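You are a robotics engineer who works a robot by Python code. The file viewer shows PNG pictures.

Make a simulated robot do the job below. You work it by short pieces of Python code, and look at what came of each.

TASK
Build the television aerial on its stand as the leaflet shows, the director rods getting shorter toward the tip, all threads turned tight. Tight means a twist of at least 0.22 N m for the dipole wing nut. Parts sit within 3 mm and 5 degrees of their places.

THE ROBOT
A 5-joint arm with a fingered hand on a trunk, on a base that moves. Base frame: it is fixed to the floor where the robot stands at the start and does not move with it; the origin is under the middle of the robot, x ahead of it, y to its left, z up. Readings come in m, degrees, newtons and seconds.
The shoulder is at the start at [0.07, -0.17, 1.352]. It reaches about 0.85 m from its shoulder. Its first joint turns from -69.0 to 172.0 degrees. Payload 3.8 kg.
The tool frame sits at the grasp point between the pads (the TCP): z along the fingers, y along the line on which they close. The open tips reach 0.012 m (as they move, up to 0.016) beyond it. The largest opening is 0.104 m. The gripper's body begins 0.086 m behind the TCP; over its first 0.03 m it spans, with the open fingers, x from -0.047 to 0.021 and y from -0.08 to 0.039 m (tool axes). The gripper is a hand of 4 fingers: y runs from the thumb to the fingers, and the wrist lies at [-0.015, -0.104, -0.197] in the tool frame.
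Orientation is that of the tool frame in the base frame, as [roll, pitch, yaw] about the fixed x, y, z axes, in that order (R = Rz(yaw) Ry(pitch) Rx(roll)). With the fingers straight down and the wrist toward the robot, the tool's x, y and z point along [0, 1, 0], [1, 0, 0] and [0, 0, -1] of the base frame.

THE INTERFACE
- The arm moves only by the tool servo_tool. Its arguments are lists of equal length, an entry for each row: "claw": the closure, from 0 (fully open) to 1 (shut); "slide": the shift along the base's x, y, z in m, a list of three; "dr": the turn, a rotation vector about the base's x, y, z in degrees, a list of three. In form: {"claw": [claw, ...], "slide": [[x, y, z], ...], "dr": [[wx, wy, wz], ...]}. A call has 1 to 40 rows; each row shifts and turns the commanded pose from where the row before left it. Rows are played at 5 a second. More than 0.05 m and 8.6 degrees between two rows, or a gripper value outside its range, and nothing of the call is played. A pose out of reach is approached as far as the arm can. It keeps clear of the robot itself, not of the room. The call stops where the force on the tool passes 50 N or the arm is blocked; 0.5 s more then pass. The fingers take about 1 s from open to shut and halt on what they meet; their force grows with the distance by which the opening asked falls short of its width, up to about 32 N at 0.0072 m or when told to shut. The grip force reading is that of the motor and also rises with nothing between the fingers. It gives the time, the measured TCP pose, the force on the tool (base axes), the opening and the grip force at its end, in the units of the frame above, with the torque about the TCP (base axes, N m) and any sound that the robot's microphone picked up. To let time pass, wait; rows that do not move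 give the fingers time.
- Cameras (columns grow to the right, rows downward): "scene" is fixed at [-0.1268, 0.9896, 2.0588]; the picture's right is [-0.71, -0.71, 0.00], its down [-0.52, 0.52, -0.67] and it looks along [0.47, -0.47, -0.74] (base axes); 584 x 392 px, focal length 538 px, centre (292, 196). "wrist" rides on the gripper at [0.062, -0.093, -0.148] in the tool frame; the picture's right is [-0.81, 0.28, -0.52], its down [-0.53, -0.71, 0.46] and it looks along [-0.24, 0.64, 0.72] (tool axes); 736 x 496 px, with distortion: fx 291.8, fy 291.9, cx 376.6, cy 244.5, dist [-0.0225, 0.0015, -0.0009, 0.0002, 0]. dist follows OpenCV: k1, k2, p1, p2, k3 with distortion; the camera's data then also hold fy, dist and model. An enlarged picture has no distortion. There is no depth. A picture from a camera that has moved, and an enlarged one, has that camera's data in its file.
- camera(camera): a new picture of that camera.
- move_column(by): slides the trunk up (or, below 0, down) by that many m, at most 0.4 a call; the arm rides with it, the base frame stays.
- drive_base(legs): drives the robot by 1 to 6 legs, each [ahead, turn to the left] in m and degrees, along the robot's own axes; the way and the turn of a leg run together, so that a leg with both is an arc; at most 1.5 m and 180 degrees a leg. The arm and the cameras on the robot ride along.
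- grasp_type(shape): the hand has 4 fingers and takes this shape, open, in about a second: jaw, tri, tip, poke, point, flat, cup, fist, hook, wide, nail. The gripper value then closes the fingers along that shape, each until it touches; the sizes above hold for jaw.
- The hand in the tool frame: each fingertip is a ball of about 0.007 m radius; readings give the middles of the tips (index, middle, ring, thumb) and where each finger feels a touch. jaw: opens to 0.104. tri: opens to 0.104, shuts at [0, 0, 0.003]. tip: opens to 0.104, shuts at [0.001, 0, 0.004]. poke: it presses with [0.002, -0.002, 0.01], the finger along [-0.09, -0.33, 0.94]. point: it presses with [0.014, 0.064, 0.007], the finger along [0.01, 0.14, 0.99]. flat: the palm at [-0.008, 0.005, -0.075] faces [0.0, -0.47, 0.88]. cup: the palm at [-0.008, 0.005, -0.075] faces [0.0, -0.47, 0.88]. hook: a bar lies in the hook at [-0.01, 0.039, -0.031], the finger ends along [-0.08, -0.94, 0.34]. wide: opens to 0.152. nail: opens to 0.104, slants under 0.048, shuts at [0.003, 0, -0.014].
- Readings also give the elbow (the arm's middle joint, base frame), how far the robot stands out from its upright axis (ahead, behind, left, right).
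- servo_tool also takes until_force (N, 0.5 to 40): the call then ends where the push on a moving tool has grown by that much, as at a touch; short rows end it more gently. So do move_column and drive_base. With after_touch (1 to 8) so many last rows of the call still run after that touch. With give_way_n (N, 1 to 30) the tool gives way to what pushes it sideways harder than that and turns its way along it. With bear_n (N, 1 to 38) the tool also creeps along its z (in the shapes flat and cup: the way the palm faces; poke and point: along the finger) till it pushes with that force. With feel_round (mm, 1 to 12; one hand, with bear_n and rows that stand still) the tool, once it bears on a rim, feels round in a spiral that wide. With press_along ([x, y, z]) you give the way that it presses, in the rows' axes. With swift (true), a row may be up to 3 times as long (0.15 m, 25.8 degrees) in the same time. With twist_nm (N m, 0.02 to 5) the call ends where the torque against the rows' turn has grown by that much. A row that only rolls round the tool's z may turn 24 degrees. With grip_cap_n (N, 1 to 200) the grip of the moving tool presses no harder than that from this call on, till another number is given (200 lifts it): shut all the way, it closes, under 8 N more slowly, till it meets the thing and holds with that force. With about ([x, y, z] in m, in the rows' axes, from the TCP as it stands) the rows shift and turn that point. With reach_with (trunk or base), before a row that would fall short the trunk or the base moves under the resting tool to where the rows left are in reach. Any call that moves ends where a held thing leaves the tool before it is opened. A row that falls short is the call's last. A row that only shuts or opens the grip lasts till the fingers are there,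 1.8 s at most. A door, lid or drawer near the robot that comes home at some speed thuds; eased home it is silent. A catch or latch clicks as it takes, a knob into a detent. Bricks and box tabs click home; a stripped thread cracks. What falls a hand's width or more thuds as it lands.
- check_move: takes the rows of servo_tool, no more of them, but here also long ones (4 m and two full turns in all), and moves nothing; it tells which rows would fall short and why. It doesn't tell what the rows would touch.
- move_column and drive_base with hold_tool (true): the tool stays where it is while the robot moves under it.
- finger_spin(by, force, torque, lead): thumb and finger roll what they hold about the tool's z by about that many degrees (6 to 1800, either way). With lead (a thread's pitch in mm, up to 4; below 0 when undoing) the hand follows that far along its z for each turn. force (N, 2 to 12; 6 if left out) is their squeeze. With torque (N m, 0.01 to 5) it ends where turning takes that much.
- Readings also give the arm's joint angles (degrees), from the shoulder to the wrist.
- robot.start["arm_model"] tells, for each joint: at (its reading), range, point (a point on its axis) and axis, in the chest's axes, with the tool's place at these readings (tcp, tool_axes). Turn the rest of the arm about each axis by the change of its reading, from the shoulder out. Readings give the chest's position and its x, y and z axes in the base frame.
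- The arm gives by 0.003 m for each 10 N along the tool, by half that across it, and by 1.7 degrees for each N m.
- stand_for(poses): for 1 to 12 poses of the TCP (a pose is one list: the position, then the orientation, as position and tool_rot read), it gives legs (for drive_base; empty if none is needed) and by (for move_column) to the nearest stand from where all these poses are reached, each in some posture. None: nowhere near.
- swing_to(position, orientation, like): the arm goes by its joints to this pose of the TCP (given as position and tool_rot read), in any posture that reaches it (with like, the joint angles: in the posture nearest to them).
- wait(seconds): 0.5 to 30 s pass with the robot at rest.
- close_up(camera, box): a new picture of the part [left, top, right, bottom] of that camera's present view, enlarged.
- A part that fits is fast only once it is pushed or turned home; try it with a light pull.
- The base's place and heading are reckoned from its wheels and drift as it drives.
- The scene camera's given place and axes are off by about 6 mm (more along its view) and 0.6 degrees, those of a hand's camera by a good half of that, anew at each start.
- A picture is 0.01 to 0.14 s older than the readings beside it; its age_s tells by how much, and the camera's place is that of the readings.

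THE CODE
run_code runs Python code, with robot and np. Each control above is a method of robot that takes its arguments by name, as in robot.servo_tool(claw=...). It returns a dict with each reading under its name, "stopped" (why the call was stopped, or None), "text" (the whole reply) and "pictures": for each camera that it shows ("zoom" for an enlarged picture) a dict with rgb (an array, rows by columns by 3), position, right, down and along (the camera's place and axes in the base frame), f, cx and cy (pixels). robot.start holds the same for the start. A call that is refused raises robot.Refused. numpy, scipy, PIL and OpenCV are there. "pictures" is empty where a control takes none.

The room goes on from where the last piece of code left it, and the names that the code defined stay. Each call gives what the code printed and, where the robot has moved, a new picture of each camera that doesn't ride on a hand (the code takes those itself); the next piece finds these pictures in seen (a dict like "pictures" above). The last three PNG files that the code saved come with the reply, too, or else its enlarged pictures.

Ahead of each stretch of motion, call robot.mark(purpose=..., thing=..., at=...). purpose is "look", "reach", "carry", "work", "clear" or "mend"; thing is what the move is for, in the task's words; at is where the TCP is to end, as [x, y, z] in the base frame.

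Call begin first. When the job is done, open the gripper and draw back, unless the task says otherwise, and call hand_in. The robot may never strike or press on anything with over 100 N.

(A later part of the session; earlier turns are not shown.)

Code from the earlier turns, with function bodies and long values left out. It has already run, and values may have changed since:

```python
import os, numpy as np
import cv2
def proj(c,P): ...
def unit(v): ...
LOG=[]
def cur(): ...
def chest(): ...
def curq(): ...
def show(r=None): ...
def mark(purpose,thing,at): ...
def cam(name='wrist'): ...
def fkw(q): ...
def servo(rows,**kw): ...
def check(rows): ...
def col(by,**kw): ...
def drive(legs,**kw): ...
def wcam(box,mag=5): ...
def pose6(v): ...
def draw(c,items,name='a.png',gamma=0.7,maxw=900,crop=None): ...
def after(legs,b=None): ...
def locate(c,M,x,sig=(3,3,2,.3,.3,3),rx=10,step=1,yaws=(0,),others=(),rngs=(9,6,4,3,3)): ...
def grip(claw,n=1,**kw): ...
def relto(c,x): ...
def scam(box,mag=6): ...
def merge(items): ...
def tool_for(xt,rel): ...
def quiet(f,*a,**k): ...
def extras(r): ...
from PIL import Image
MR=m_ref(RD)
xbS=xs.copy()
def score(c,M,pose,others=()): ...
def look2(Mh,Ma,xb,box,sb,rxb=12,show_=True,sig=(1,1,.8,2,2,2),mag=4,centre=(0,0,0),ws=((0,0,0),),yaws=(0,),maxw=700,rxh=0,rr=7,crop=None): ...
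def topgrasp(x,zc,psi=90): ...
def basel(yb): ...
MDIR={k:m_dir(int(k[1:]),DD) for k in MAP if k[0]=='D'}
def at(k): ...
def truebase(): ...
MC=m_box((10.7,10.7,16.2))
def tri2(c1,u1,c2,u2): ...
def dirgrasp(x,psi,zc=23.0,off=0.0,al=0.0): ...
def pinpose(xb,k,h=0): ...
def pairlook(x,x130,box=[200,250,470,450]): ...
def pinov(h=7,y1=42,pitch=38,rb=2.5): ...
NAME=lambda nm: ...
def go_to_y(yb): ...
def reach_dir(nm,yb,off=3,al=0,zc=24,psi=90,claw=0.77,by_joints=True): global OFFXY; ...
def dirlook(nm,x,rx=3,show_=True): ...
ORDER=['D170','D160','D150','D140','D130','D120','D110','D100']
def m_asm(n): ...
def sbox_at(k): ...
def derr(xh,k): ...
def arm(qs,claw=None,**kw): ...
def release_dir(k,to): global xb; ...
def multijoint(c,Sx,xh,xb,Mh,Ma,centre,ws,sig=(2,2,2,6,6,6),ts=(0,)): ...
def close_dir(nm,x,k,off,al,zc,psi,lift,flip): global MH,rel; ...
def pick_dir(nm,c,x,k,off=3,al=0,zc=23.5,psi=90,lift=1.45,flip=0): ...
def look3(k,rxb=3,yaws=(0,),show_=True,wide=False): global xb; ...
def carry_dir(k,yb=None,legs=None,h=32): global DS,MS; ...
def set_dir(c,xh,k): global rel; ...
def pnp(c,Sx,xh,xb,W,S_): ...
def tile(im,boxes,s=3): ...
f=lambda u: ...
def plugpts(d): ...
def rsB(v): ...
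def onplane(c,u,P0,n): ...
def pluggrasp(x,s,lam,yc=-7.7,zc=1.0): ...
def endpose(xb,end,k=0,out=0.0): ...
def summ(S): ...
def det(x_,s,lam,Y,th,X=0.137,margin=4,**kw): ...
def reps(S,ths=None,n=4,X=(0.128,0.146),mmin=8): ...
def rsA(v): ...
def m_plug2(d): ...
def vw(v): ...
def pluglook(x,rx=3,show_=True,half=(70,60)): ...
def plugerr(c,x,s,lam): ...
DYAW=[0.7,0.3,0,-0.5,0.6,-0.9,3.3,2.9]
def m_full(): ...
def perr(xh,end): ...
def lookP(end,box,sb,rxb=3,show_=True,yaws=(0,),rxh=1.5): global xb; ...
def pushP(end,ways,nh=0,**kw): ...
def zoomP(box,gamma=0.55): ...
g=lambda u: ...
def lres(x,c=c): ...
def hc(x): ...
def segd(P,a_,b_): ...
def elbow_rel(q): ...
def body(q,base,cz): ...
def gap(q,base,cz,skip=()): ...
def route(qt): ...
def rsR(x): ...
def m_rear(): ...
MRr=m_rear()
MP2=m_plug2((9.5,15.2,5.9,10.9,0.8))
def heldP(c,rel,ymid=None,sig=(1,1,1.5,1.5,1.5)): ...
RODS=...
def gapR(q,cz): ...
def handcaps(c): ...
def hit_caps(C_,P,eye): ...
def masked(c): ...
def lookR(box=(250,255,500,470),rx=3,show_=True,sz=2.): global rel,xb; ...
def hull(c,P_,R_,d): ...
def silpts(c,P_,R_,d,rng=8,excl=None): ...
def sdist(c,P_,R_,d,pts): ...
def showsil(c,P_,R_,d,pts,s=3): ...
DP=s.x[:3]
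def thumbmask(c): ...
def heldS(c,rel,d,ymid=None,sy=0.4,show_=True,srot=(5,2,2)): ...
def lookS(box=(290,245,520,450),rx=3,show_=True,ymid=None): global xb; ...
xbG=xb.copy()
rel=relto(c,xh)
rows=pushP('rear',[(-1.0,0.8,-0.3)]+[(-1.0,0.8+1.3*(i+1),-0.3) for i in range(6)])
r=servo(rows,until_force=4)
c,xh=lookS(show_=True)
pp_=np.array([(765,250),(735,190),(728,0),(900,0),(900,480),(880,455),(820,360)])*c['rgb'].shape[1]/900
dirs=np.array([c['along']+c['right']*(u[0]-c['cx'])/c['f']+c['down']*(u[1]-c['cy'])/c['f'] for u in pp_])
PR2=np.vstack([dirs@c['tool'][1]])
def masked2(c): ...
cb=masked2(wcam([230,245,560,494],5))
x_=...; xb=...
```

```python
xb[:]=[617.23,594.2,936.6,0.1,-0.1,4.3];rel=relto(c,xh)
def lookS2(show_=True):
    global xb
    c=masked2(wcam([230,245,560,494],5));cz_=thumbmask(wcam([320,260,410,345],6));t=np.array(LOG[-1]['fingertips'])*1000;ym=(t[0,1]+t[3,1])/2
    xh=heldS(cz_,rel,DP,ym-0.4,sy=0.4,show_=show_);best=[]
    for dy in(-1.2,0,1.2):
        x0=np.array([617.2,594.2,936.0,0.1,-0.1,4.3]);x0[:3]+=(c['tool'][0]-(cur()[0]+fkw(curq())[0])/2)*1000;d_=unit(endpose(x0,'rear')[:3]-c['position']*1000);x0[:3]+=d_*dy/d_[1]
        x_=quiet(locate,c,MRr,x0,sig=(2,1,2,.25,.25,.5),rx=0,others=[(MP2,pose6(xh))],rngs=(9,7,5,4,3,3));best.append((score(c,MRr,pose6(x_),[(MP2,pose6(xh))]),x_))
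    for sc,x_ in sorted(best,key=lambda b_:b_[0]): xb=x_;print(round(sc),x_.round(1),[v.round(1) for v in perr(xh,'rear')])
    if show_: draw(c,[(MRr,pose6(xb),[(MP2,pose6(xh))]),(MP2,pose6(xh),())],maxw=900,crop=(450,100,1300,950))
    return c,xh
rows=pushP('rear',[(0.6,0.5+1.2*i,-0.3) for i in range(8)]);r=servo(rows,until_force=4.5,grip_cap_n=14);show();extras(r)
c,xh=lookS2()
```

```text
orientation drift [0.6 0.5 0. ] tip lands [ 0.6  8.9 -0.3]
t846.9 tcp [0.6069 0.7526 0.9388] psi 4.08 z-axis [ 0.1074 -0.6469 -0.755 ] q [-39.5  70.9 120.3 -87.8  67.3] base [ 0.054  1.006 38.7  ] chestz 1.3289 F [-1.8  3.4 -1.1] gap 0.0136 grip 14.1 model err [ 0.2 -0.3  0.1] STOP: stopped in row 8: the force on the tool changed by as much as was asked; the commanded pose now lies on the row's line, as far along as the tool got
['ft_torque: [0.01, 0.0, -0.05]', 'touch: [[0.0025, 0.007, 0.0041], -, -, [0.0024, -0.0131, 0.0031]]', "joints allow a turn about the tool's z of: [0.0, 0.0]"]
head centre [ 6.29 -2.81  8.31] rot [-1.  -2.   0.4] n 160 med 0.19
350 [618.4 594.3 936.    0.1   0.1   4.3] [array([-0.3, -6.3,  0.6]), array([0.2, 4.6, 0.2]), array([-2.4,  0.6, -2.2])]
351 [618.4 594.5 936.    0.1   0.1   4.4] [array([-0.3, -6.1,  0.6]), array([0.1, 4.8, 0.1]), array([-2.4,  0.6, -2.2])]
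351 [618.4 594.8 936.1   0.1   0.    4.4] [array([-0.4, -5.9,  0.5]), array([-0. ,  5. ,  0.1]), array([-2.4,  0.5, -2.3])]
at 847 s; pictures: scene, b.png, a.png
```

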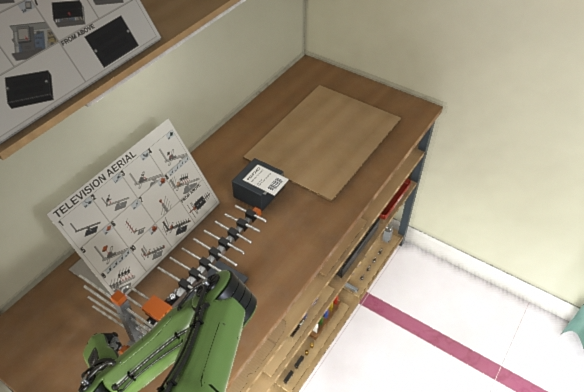

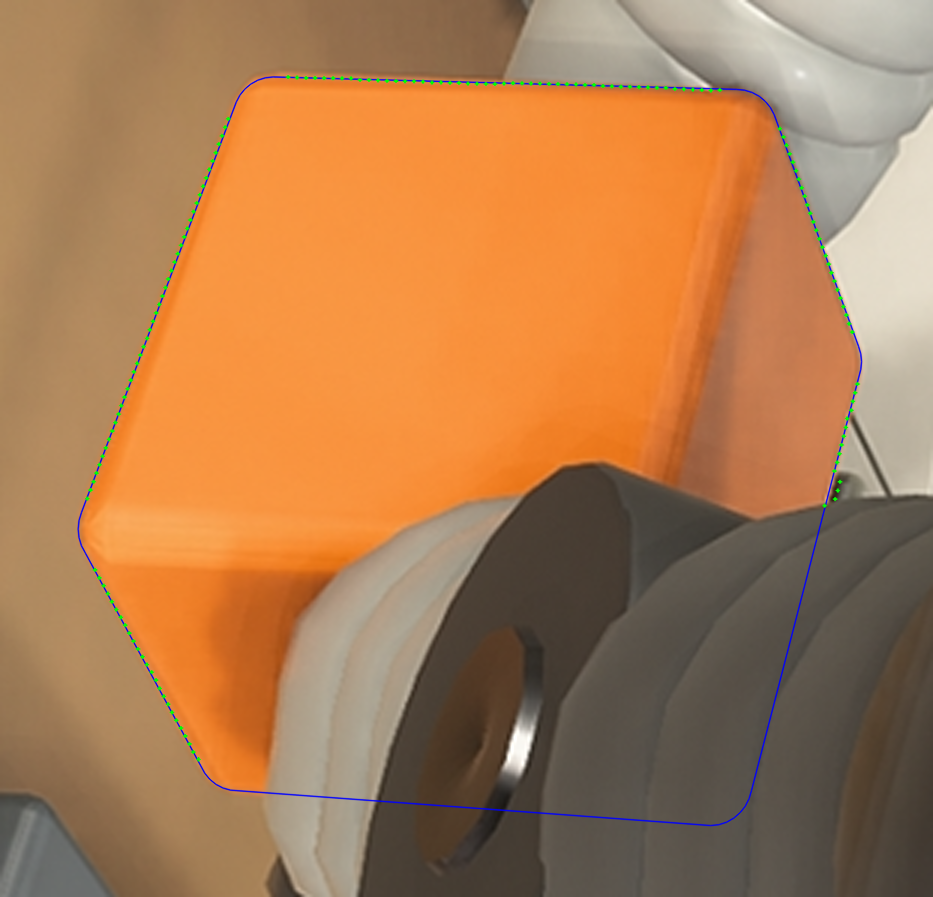

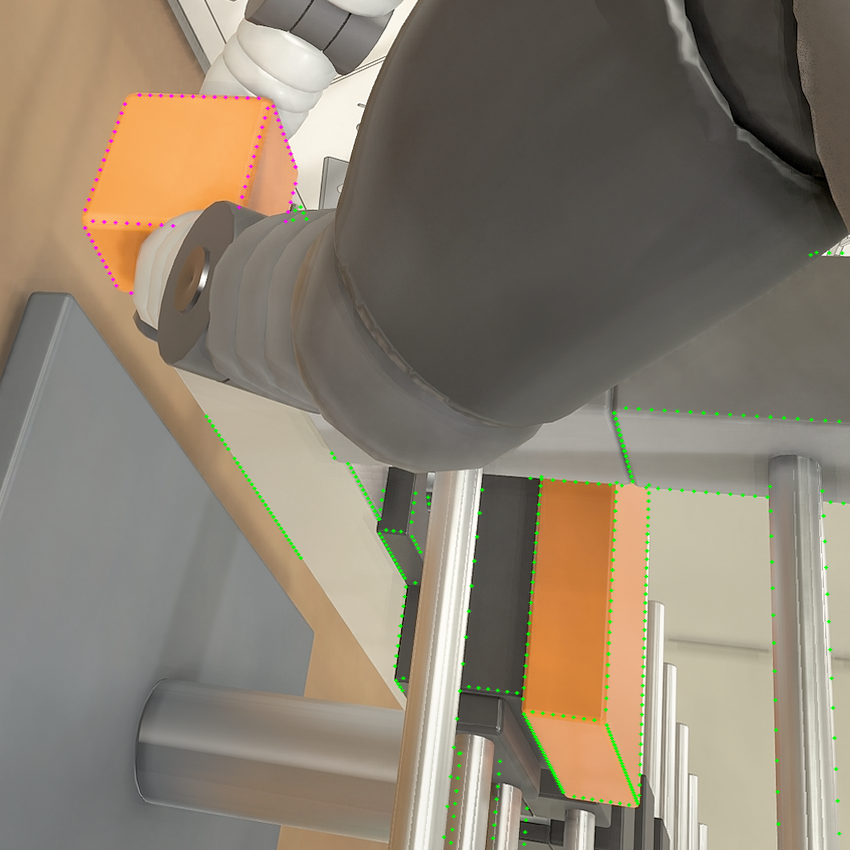

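```python
rel=relto(c,xh)
rows=pushP('rear',[(0.8,0.3+1.4*i,-0.9) for i in range(11)]);print(check(rows));r=servo(rows,until_force=9,grip_cap_n=20);show();extras(r)
c,xh=lookS2()
```

```text
orientation drift [0.9 0.8 0. ] tip lands [ 0.8 14.3 -0.9]
every row is in reach
t848.7 tcp [0.6064 0.7525 0.9385] psi 4.49 z-axis [ 0.1142 -0.6434 -0.7569] q [-40.6  71.9 120.5 -87.2  68.9] base [ 0.054  1.006 38.6  ] chestz 1.3292 F [ 0.4  6.1 -0.9] gap 0.0116 grip 20.4 model err [ 0.6 -0.1  0.5] STOP: stopped in row 7: the force on the tool changed by as much as was asked; the commanded pose now lies on the row's line, as far along as the tool got
['ft_torque: [0.03, 0.02, -0.04]', 'touch: [[0.0028, 0.0081, 0.0036], -, -, [0.0023, -0.0113, 0.0025]]', "joints allow a turn about the tool's z of: [0.0, 0.0]"]
head centre [ 5.76 -1.86  8.13] rot [-0.8 -0.6 -1.7] n 158 med 0.19
336 [618.5 594.  935.6   0.2   0.    4.4] [array([-0.7, -5.4,  0.6]), array([-0. ,  5.5, -0. ]), array([-3.5,  0.1, -3.7])]
340 [618.5 593.4 935.5   0.2   0.1   4.3] [array([-0.5, -6. ,  0.7]), array([0.2, 4.8, 0.1]), array([-3.5,  0.1, -3.5])]
343 [618.6 593.7 935.6   0.2   0.    4.4] [array([-0.6, -5.8,  0.7]), array([0.1, 5.1, 0. ]), array([-3.5,  0.1, -3.6])]
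at 849 s; pictures: scene, b.png, a.png
```

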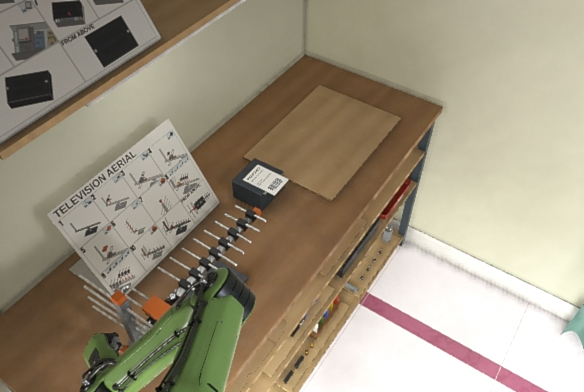

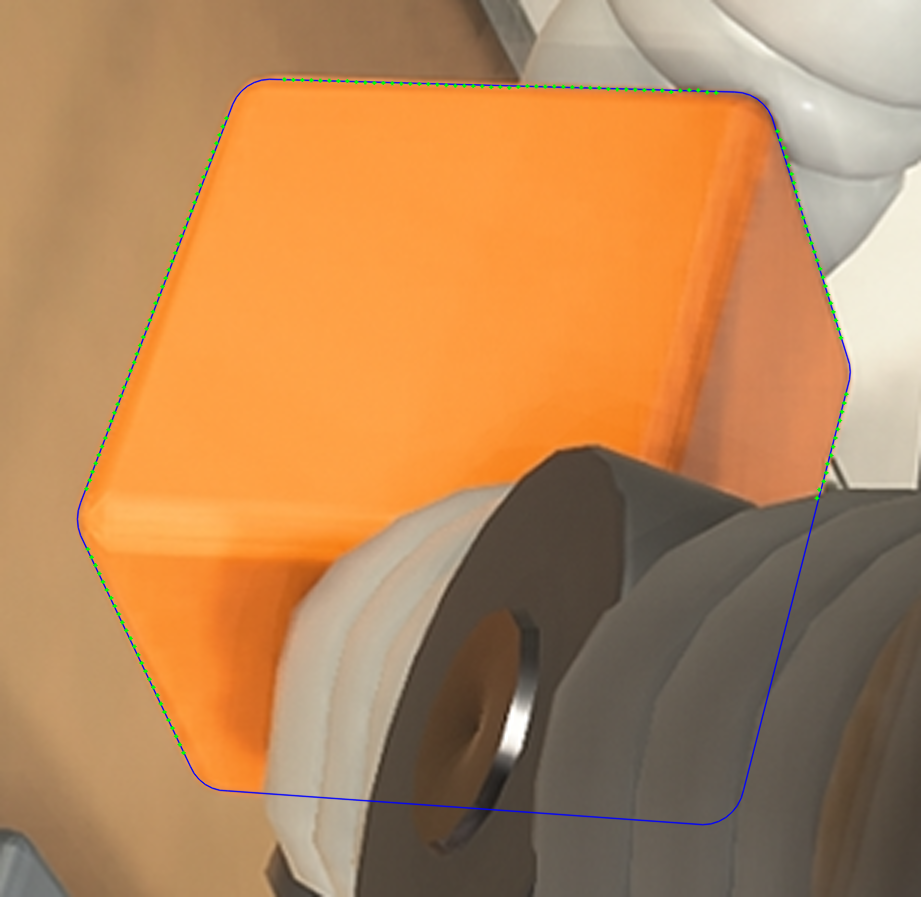

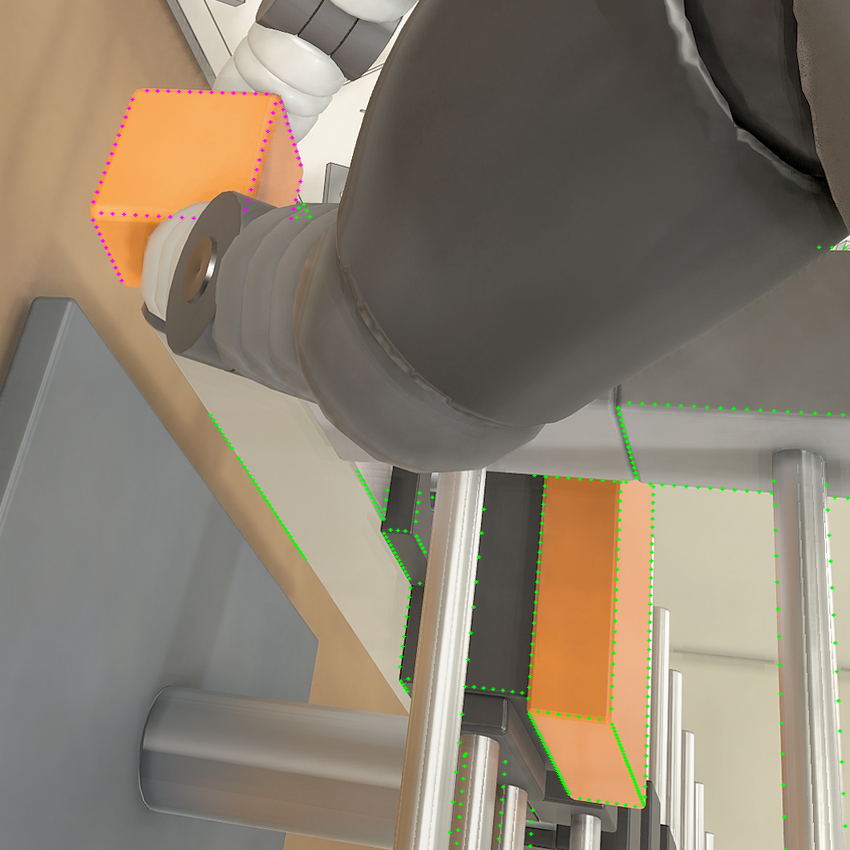

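```python
rel=relto(c,xh)
rows=pushP('rear',[(0.3,0,-1.4),(0.4,0.2,-2.8)],nh=2);r=servo(rows);show();extras(r)
c,xh=lookS2(show_=False)
```

```text
orientation drift [-0.3 -0.3 -0. ] tip lands [ 0.4  0.2 -2.8]
t849.5 tcp [0.6076 0.7532 0.9369] psi 4.54 z-axis [ 0.113  -0.6393 -0.7606] q [-40.6  71.7 120.2 -86.7  68.7] base [ 0.054  1.006 38.7  ] chestz 1.3292 F [0.4 5.5 2.5] gap 0.0117 grip 20.3 model err [-0.8 -1.1  0.3] STOP: None
['mean force: [-1.2, 5.4, 2.72]', 'ft_torque: [-0.01, 0.03, 0.02]', 'touch: [[0.0017, 0.0083, 0.0043], -, -, [0.0009, -0.0128, 0.0012]]', "joints allow a turn about the tool's z of: [0.0, 0.0]"]
head centre [ 5.13 -1.83  7.95] rot [3.5 0.2 0.1] n 156 med 0.22
293 [618.5 595.5 936.2   0.2  -0.1   4.5] [array([-0.8, -4.9, -0. ]), array([-0.2,  6. , -0. ]), array([-0.2,  0.1, -3.5])]
301 [618.8 593.7 936.3  -0.2  -0.1   4.2] [array([-0.1, -6.8,  0.9]), array([0.5, 4.1, 0.8]), array([-0.5,  0. , -3.3])]
303 [618.6 595.  936.2   0.2  -0.1   4.4] [array([-0.6, -5.4,  0.1]), array([0. , 5.5, 0.1]), array([-0.2,  0.1, -3.4])]
at 850 s; pictures: scene, 6468_zoom.png, 6469_zoom.png, 6470_zoom.png
```

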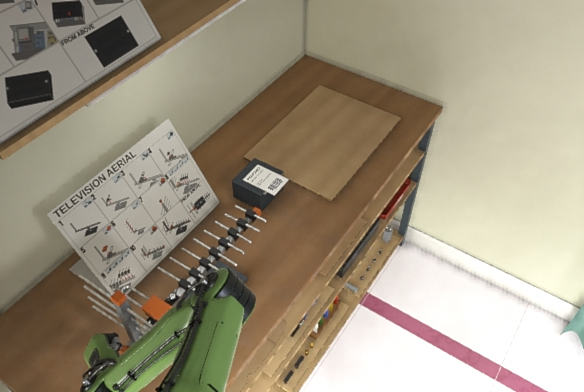

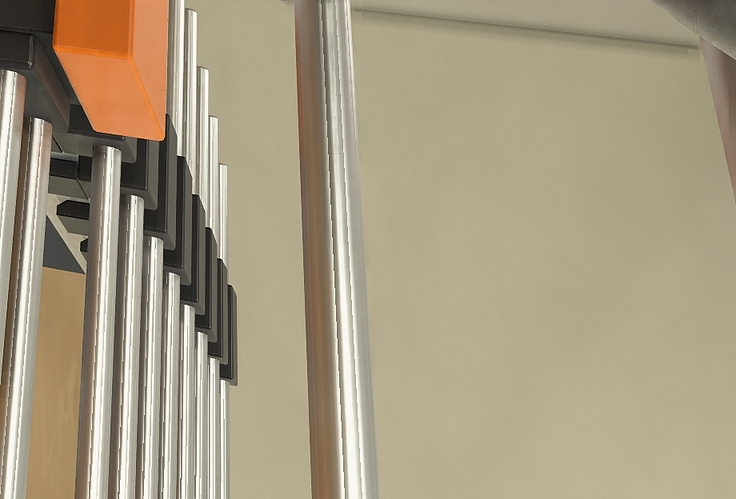

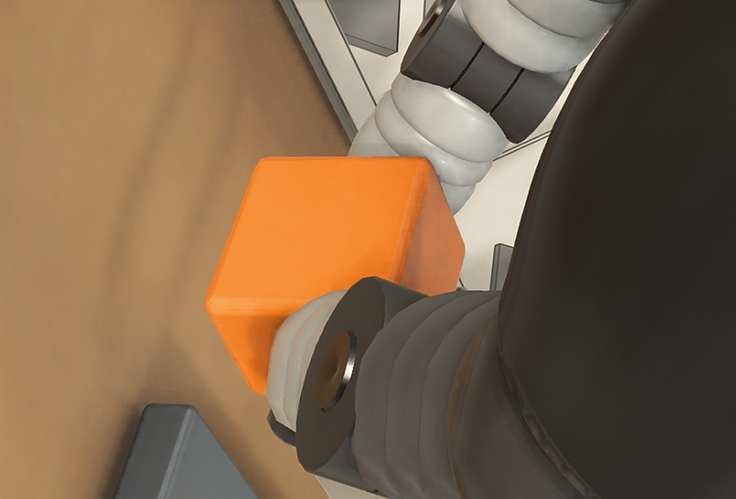

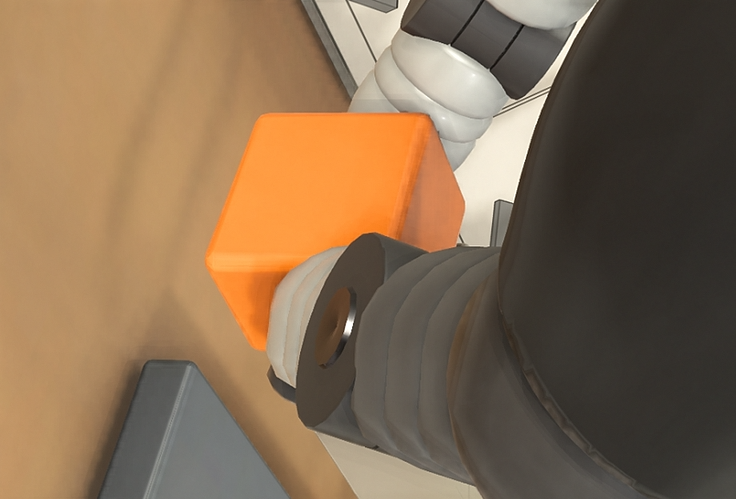

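```python
rel=relto(c,xh)
rows=pushP('rear',[(0.9,0.5+1.4*i,-0.12*i) for i in range(12)]);r=servo(rows,until_force=10.5);show();extras(r)
c,xh=lookS2()
```

```text
orientation drift [0.9 0.9 0. ] tip lands [ 0.9 15.9 -1.3]
t852.5 tcp [0.6068 0.7461 0.9362] psi 5.10 z-axis [ 0.1292 -0.6394 -0.7579] q [-44.1  74.9 120.2 -85.5  73.4] base [ 0.053  1.006 38.6  ] chestz 1.3292 F [-0.1  5.9  1.6] gap 0.0124 grip 20.2 model err [-0.4  0.   0.8] STOP: stopped in row 12: the force on the tool changed by as much as was asked; the commanded pose now lies on the row's line, as far along as the tool got
['ft_torque: [0.0, 0.02, 0.03]', 'touch: [[0.0009, 0.0084, 0.0044], -, -, [0.0017, -0.0125, 0.0016]]', "joints allow a turn about the tool's z of: [0.0, 0.0]", 'heard: snap']
head centre [ 5.46 -1.9   7.89] rot [0.3 0.2 1.7] n 159 med 0.23
277 [619.  595.1 935.3   0.1  -0.1   4.6] [array([-1. ,  1.4, -0.1]), array([-0.7, 12.3, -0.1]), array([ 0.2,  0.9, -1.5])]
289 [619.1 593.9 935.2   0.2  -0.1   4.4] [array([-0.4,  0.3, -0. ]), array([-0.1, 11.2,  0. ]), array([ 0.2,  1. , -1.2])]
301 [619.2 593.4 935.1   0.1  -0.    4.3] [array([-0.1, -0.3,  0.1]), array([ 0.1, 10.6,  0.1]), array([ 0.2,  1. , -1.1])]
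at 852 s; pictures: scene, b.png, a.png
```

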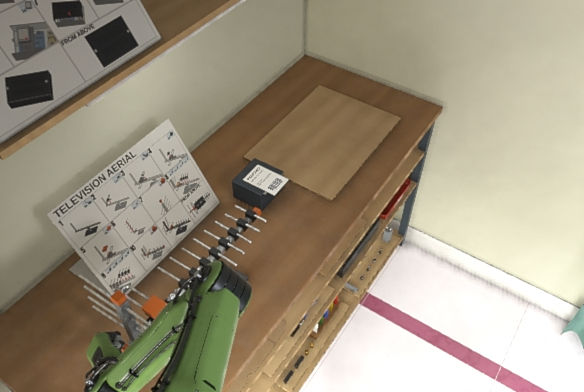

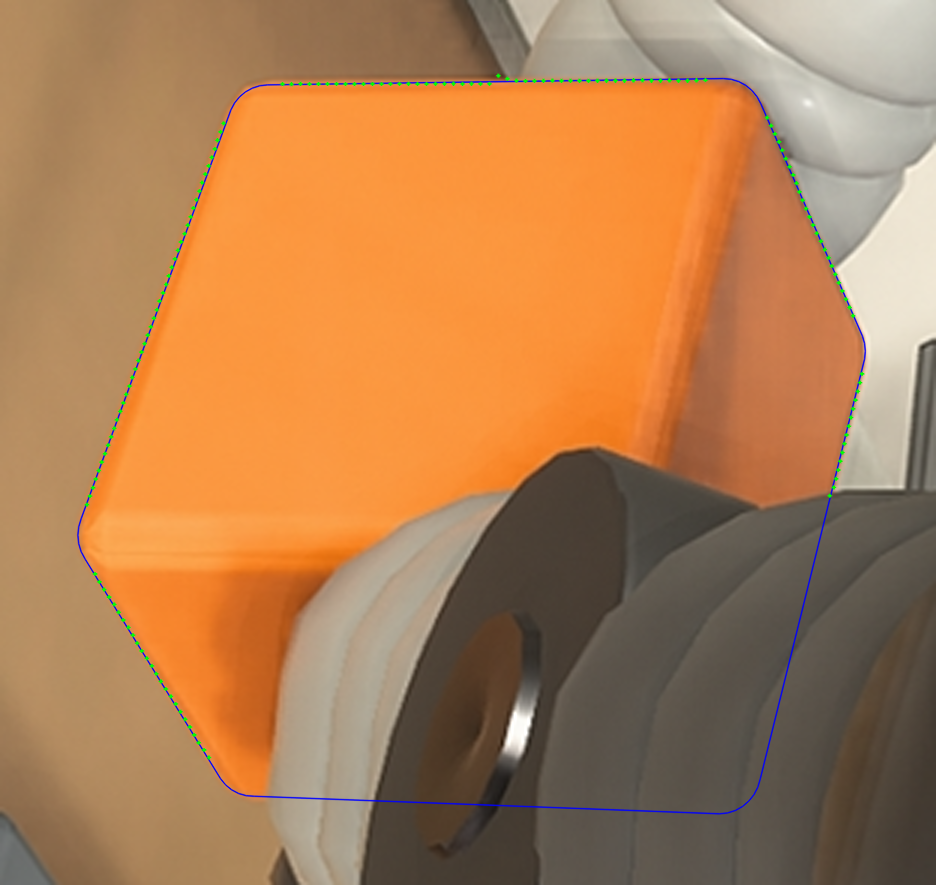

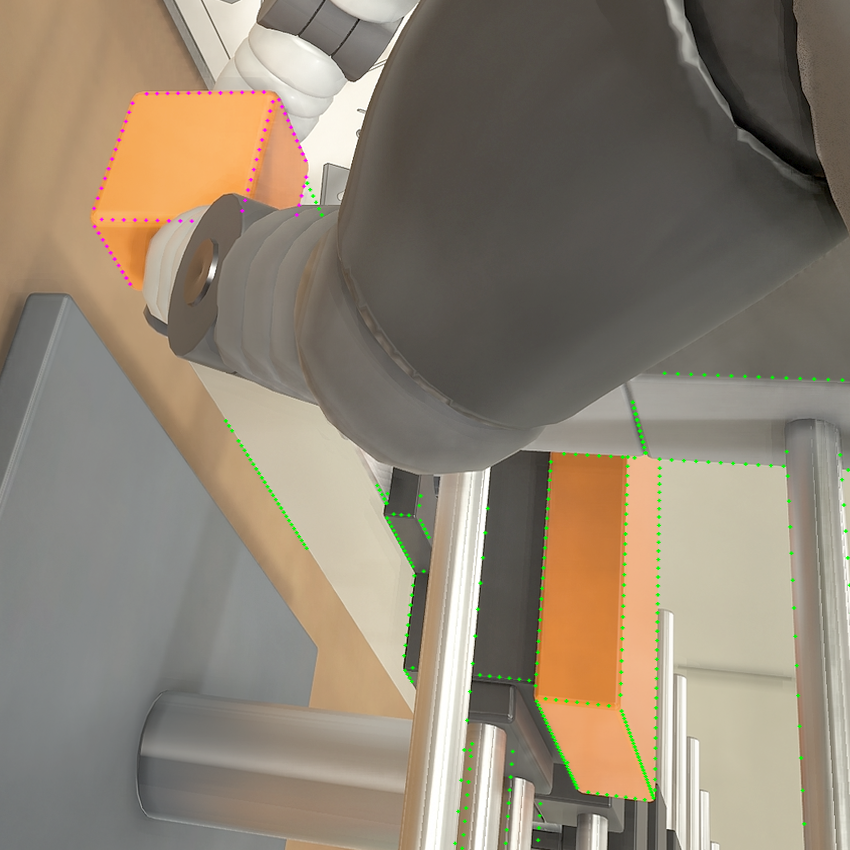

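```python
rel=relto(c,xh);Re=pose6(endpose(xb,'rear'))[1];mark('clear','end plug for the rear',cur()[0]-Re[:,1]*0.06+[0,0,0.15])
rows=pushP('rear',[(0,-3.5,1.0),(0,-3.7,1.0),(0,-4,1.2),(0,-14,4),(0,-28,9),(0,-44,16),(0,-60,24)]);rows['claw']=[1.0,0.8,0.7,0.66,0.6,0.55,0.5];print(check(rows))
r=servo(rows,grip_cap_n=10);extras(r);show();print(gapR(curq(),chest()[0][2]),gapR(curq(),chest()[0][2]+.07),gapR(curq(),chest()[0][2]+.15))
col(1.48-chest()[0][2]);show()
cw=cam('wrist');Image.fromarray(cw['rgb']).save('w.png')
```

```text
orientation drift [-2.3 -1.9  0.3] tip lands [ -0. -60.  24.]
every row is in reach
['ft_torque: [-0.01, -0.01, 0.02]', "joints allow a turn about the tool's z of: [0.0, 0.0]"]
t855.5 tcp [0.6003 0.8035 0.9611] psi 4.83 z-axis [ 0.1015 -0.6091 -0.7865] q [-28.1  62.4 126.3 -96.   54.8] base [ 0.054  1.006 38.7  ] chestz 1.3289 F [-0.2  0.5  0.9] gap 0.0494 grip 0.0 model err [0.3 0.9 0.4] STOP: None
(np.float64(0.052), np.float64(0.064)) (np.float64(0.052), np.float64(0.12)) (np.float64(0.053), np.float64(0.192))
t857.8 tcp [0.6015 0.805  1.1123] psi 4.70 z-axis [ 0.1012 -0.6121 -0.7843] q [-28.   62.6 126.5 -96.3  54.7] base [ 0.054  1.006 38.7  ] chestz 1.4778 F [-0.4 -0.1 -0.3] gap 0.0494 grip 0.0 model err [-0.1 -0.9 -0. ] STOP: None
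at 858 s; pictures: scene, w.png
```

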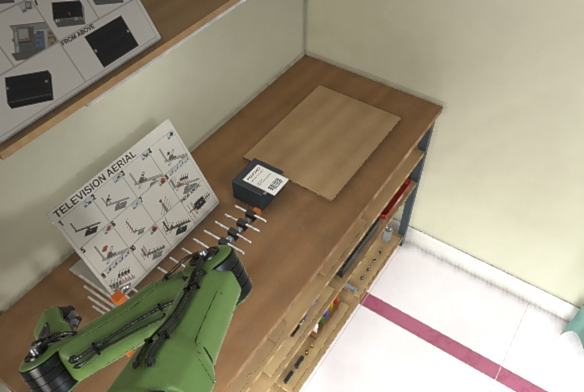

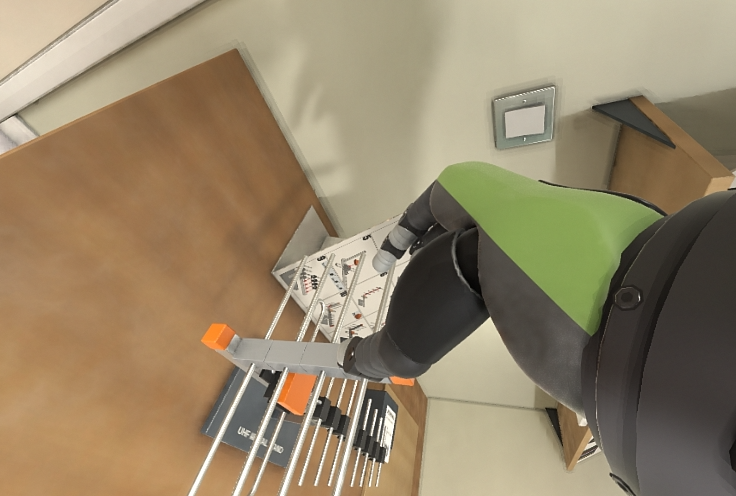

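```python
c=wcam([185,305,420,494],5)
MRp=MRr;x0=np.array([617.8,594.2,935.5,0.1,0,4.3]);xp0=endpose(x0,'rear',out=0.3)
xb=locate(c,MRr,x0,sig=(3,3,2,.25,.25,.7),rx=4,step=1,others=[(MP2,pose6(xp0))],rngs=(9,7,5,4,3,3))
xp=locate(c,MP2,endpose(xb,'rear',out=0.3),sig=(.5,1.5,.5,3,3,3),rx=1.5,step=.5,others=[(MRr,pose6(xb))],rngs=(5,4,3,3));print('rear plug',[v.round(2) for v in perr(xp,'rear')])
draw(c,[(MRr,pose6(xb),[(MP2,pose6(xp))]),(MP2,pose6(xp),[(MRr,pose6(xb))])],maxw=1200,gamma=.8)
c2=wcam([195,315,265,375],6);Image.fromarray((255*(c2['rgb']/255.)**0.8).astype(np.uint8)).resize((c2['rgb'].shape[1]*2,c2['rgb'].shape[0]*2),Image.BICUBIC).save('b.png')
```

```text
fit [617.82 594.76 935.1    0.24   0.14   4.29] sd [0.14 0.44 0.35 0.06 0.05 0.06] n 829 inl 0.86 med 0.61px
fit [ 606.96  740.2   926.93    1.61   -0.01 -176.26] sd [0.22 0.33 0.45 0.73 0.74 0.88] n 102 inl 0.97 med 0.60px
rear plug [array([-0.06, -0.81,  0.22]), array([ 0.04, 10.08,  0.57]), array([ 1.85,  0.12, -0.55])]
at 858 s; pictures: a.png, b.png
```

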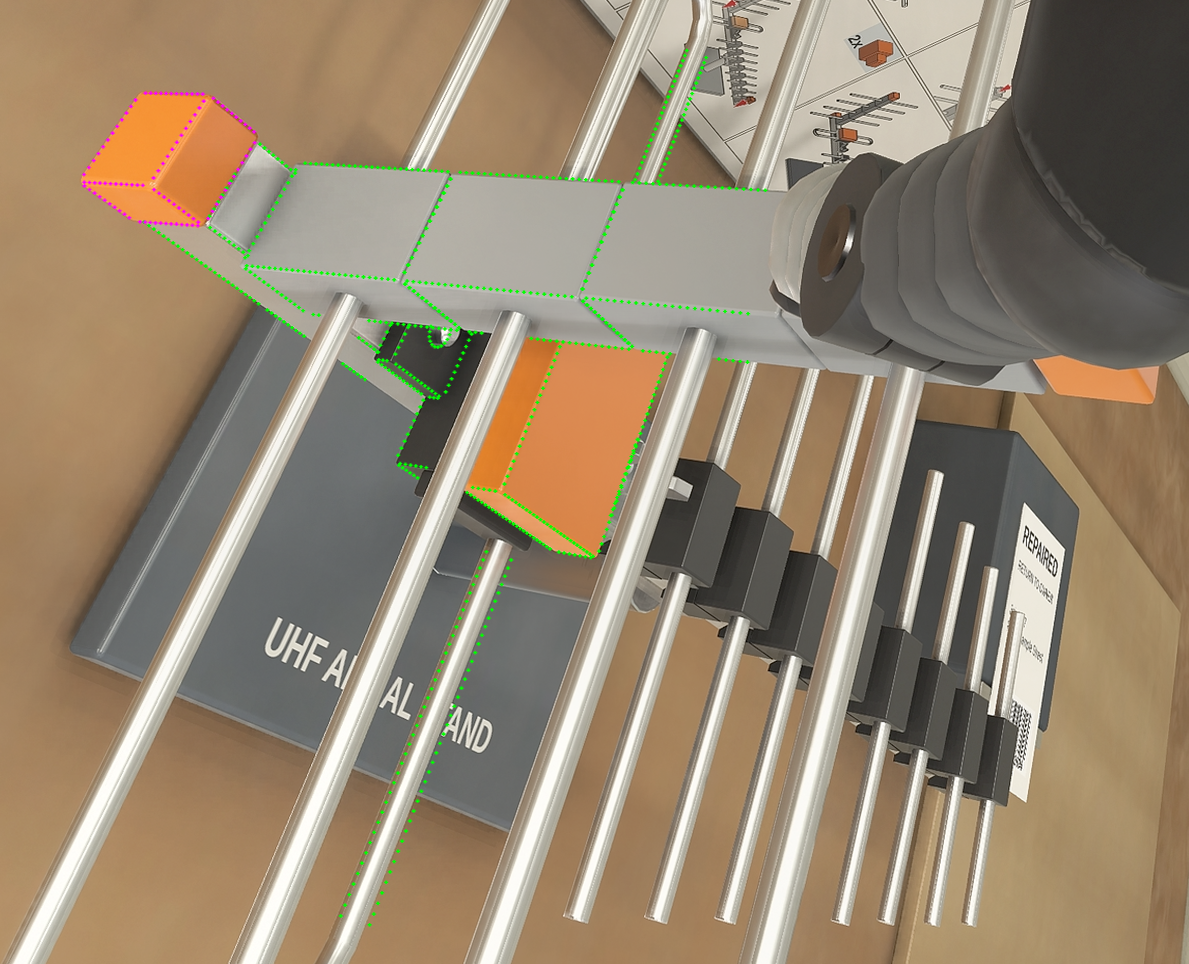

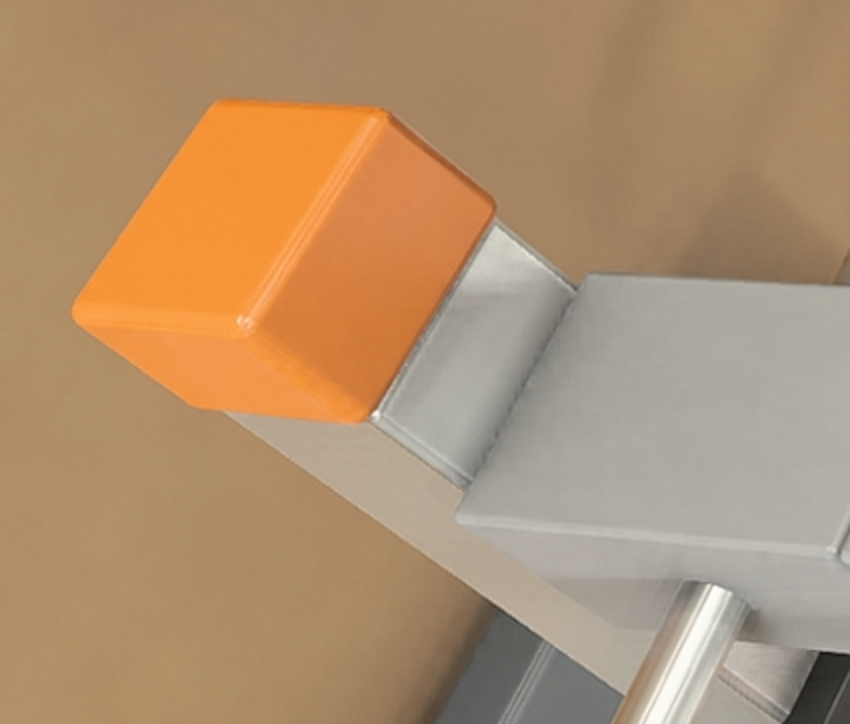

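```python
b=after([]);qn=curq();cz=chest()[0][2]
def gapRb(q,base):
    P,r_=body(q,base,cz);return round((np.linalg.norm(P[:,None]-RODS[None],axis=2).min(1)-r_).min(),3)
print([gapRb(qn,[b[0],b[1],b[2]+t]) for t in range(0,51,10)])
pe=body(qn,[b[0],b[1],b[2]+48],cz)[0][0];mark('clear','television aerial',pe)
drive([(0,48)]);grip(0.0,1);show()
SF=scam([70,190,285,375],5);Image.fromarray((255*(SF['rgb']/255.)**0.8).astype(np.uint8)).save('a.png');print(SF['rgb'].shape)
```

```text
[np.float64(0.052), np.float64(0.151), np.float64(0.192), np.float64(0.204), np.float64(0.244), np.float64(0.302)]
t865.8 tcp [0.5714 1.2685 1.1127] psi 52.12 z-axis [ 0.5196 -0.3371 -0.7851] q [-28.4  63.  126.7 -95.9  55. ] base [ 0.058  1.003 85.6  ] chestz 1.4779 F [0.3 0.3 0.1] gap 0.0986 grip 0.1 model err [0.2 0.1 0.2] STOP: None
(925, 1075, 3)
at 866 s; pictures: scene, a.png
```

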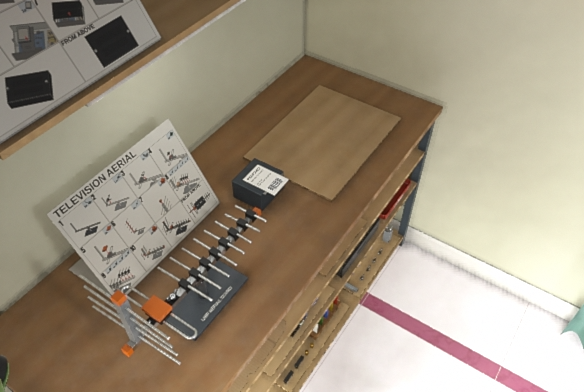

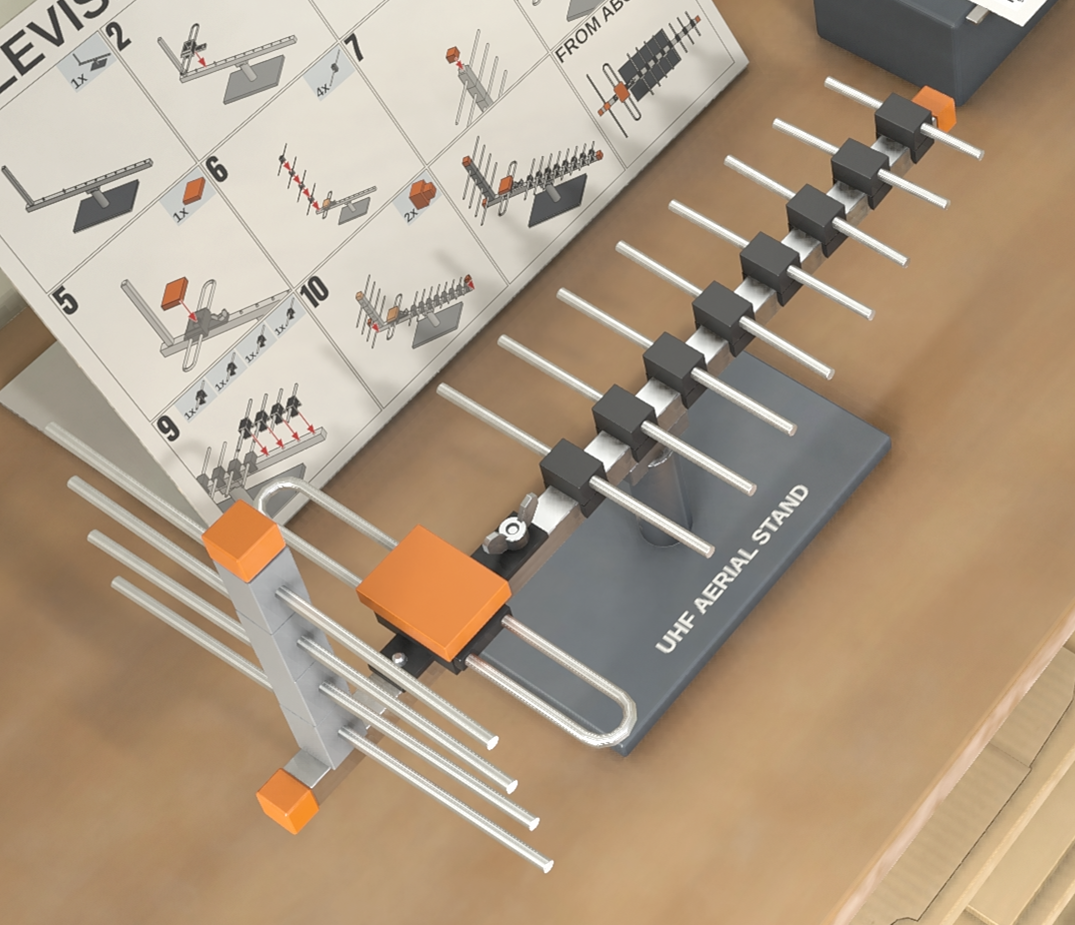

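```python
SF=scam([70,190,285,375],6);MA=merge([(m_full(),(0,0,0))])
xs_=locate(SF,m_full(),xbS,sig=(3,3,.3,.2,.2,.8),rx=3,step=.5,rngs=(5,4,3,2));print('stand moved by',(xs_-xbS).round(2))
Ps,Rs=pose6(xs_);its=[]
def loc(p): return np.r_[(Ps+Rs@np.array(p)/1000)*1000,xs_[3:]]
for k in range(8):
    m=MDIR[ORDER[k]];x0=pinpose(xs_,k);x0[5]+=DYAW[k];xk=quiet(locate,SF,m,x0,sig=(1,1,.3,.3,1,3),rx=0,rngs=(5,4,3,2));print(ORDER[k],(xk-pinpose(xs_,k)).round(1));its.append((m,pose6(xk),()))
for k in range(4):
    x0=loc((0,122,40*k));oth=[(MR,pose6(loc((0,122,40*j)))) for j in range(k+1,4)]+[(MC,pose6(loc((0,122,161.5))))]
    xk=quiet(locate,SF,MR,x0,sig=(1,1,.5,.5,1,3),rx=0,others=oth,rngs=(7,5,4,3,2));print('reflector',k,(xk-x0).round(1));its.append((MR,pose6(xk),oth))
draw(SF,its,maxw=1100)
s0=robot.start['pictures']['scene']['rgb'];s1=robot.camera(camera='scene')['pictures']['scene']['rgb']
Image.fromarray(np.hstack([s0,s1])).save('b.png')
```

```text
fit [660.91 594.03 937.7    0.25  -0.09   1.1 ] sd [0.17 0.12 0.29 0.05 0.11 0.03] n 2472 inl 0.96 med 0.43px
stand moved by [ 0.23 -0.33 -0.27  0.18 -0.11  0.07]
D170 [-0.1  0.1 -0.  -0.1  0.1  0.6]
D160 [-0.2  0.1 -0.  -0.1  0.1  0.3]
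D150 [-0.1  0.1 -0.  -0.1  0.   0. ]
D140 [-0.1  0.1 -0.  -0.1 -0.1 -1.3]
D130 [-0.2  0.1 -0.  -0.1  0.1  0.6]
D120 [-0.3  0.  -0.  -0.1  0.1 -1. ]
D110 [-0.2  0.1 -0.  -0.   0.1  3.6]
D100 [-0.3 -0.  -0.  -0.   0.   3. ]
reflector 0 [ 0.  -0.2  0.   0.2  0.4  1. ]
reflector 1 [-0.2 -0.4 -0.  -0.1  0.5  1.3]
reflector 2 [ 0.4 -0.1  0.   0.   0.4  0.2]
reflector 3 [ 0.7  0.3  0.  -0.   0.3 -1. ]
at 866 s; pictures: a.png, b.png
```

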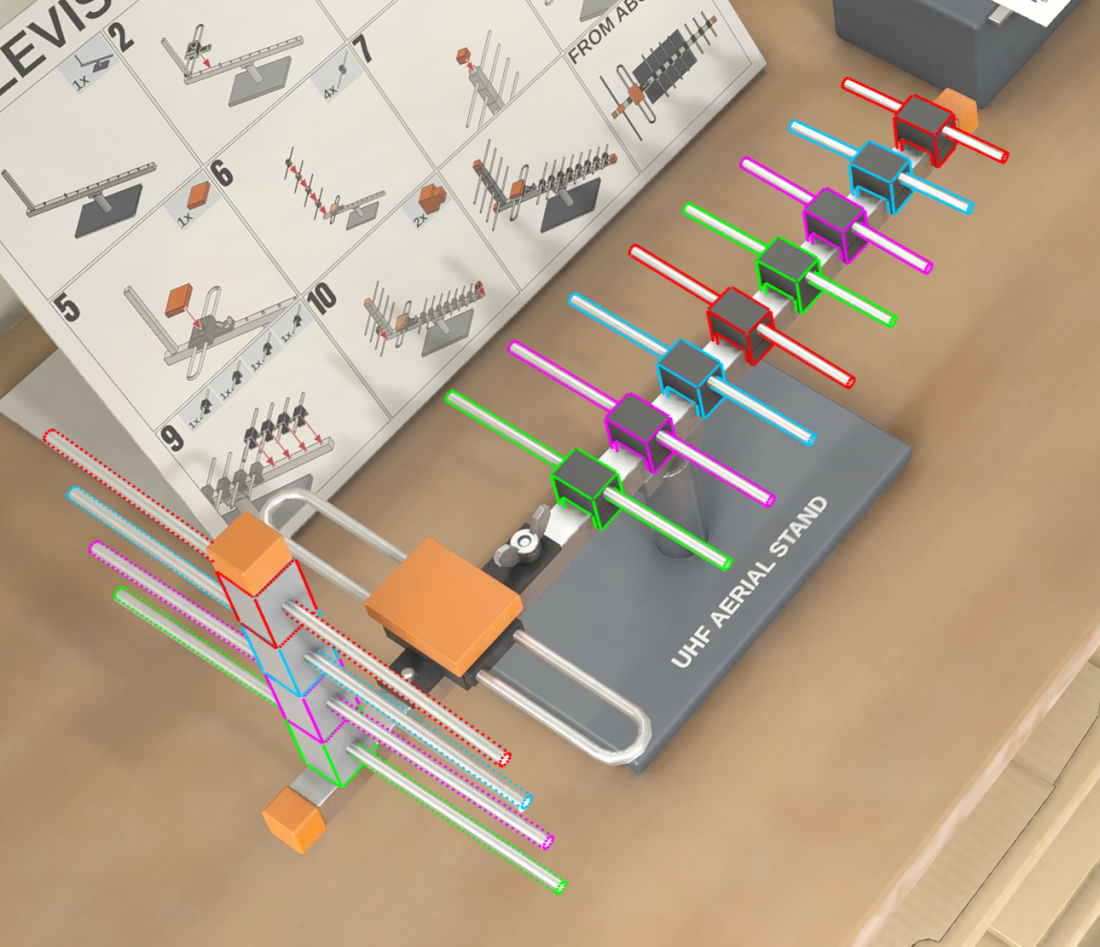

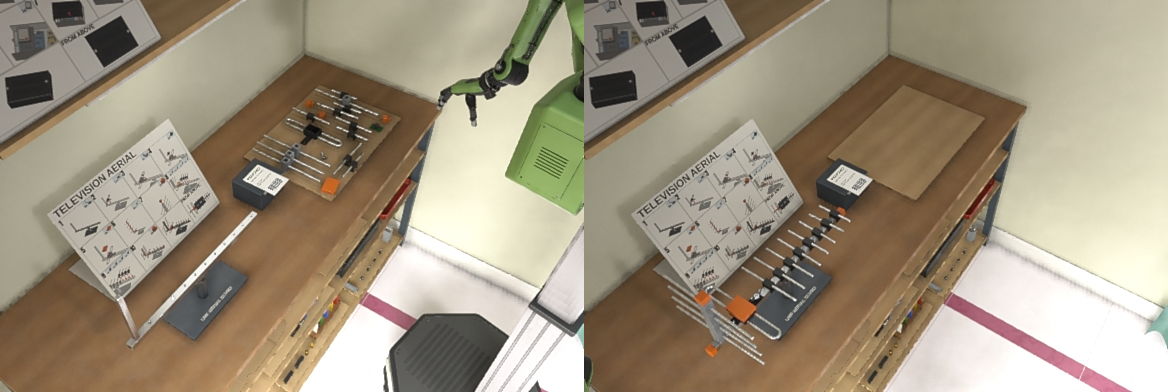

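Request:
hand_in()

```text
Handed in.
```

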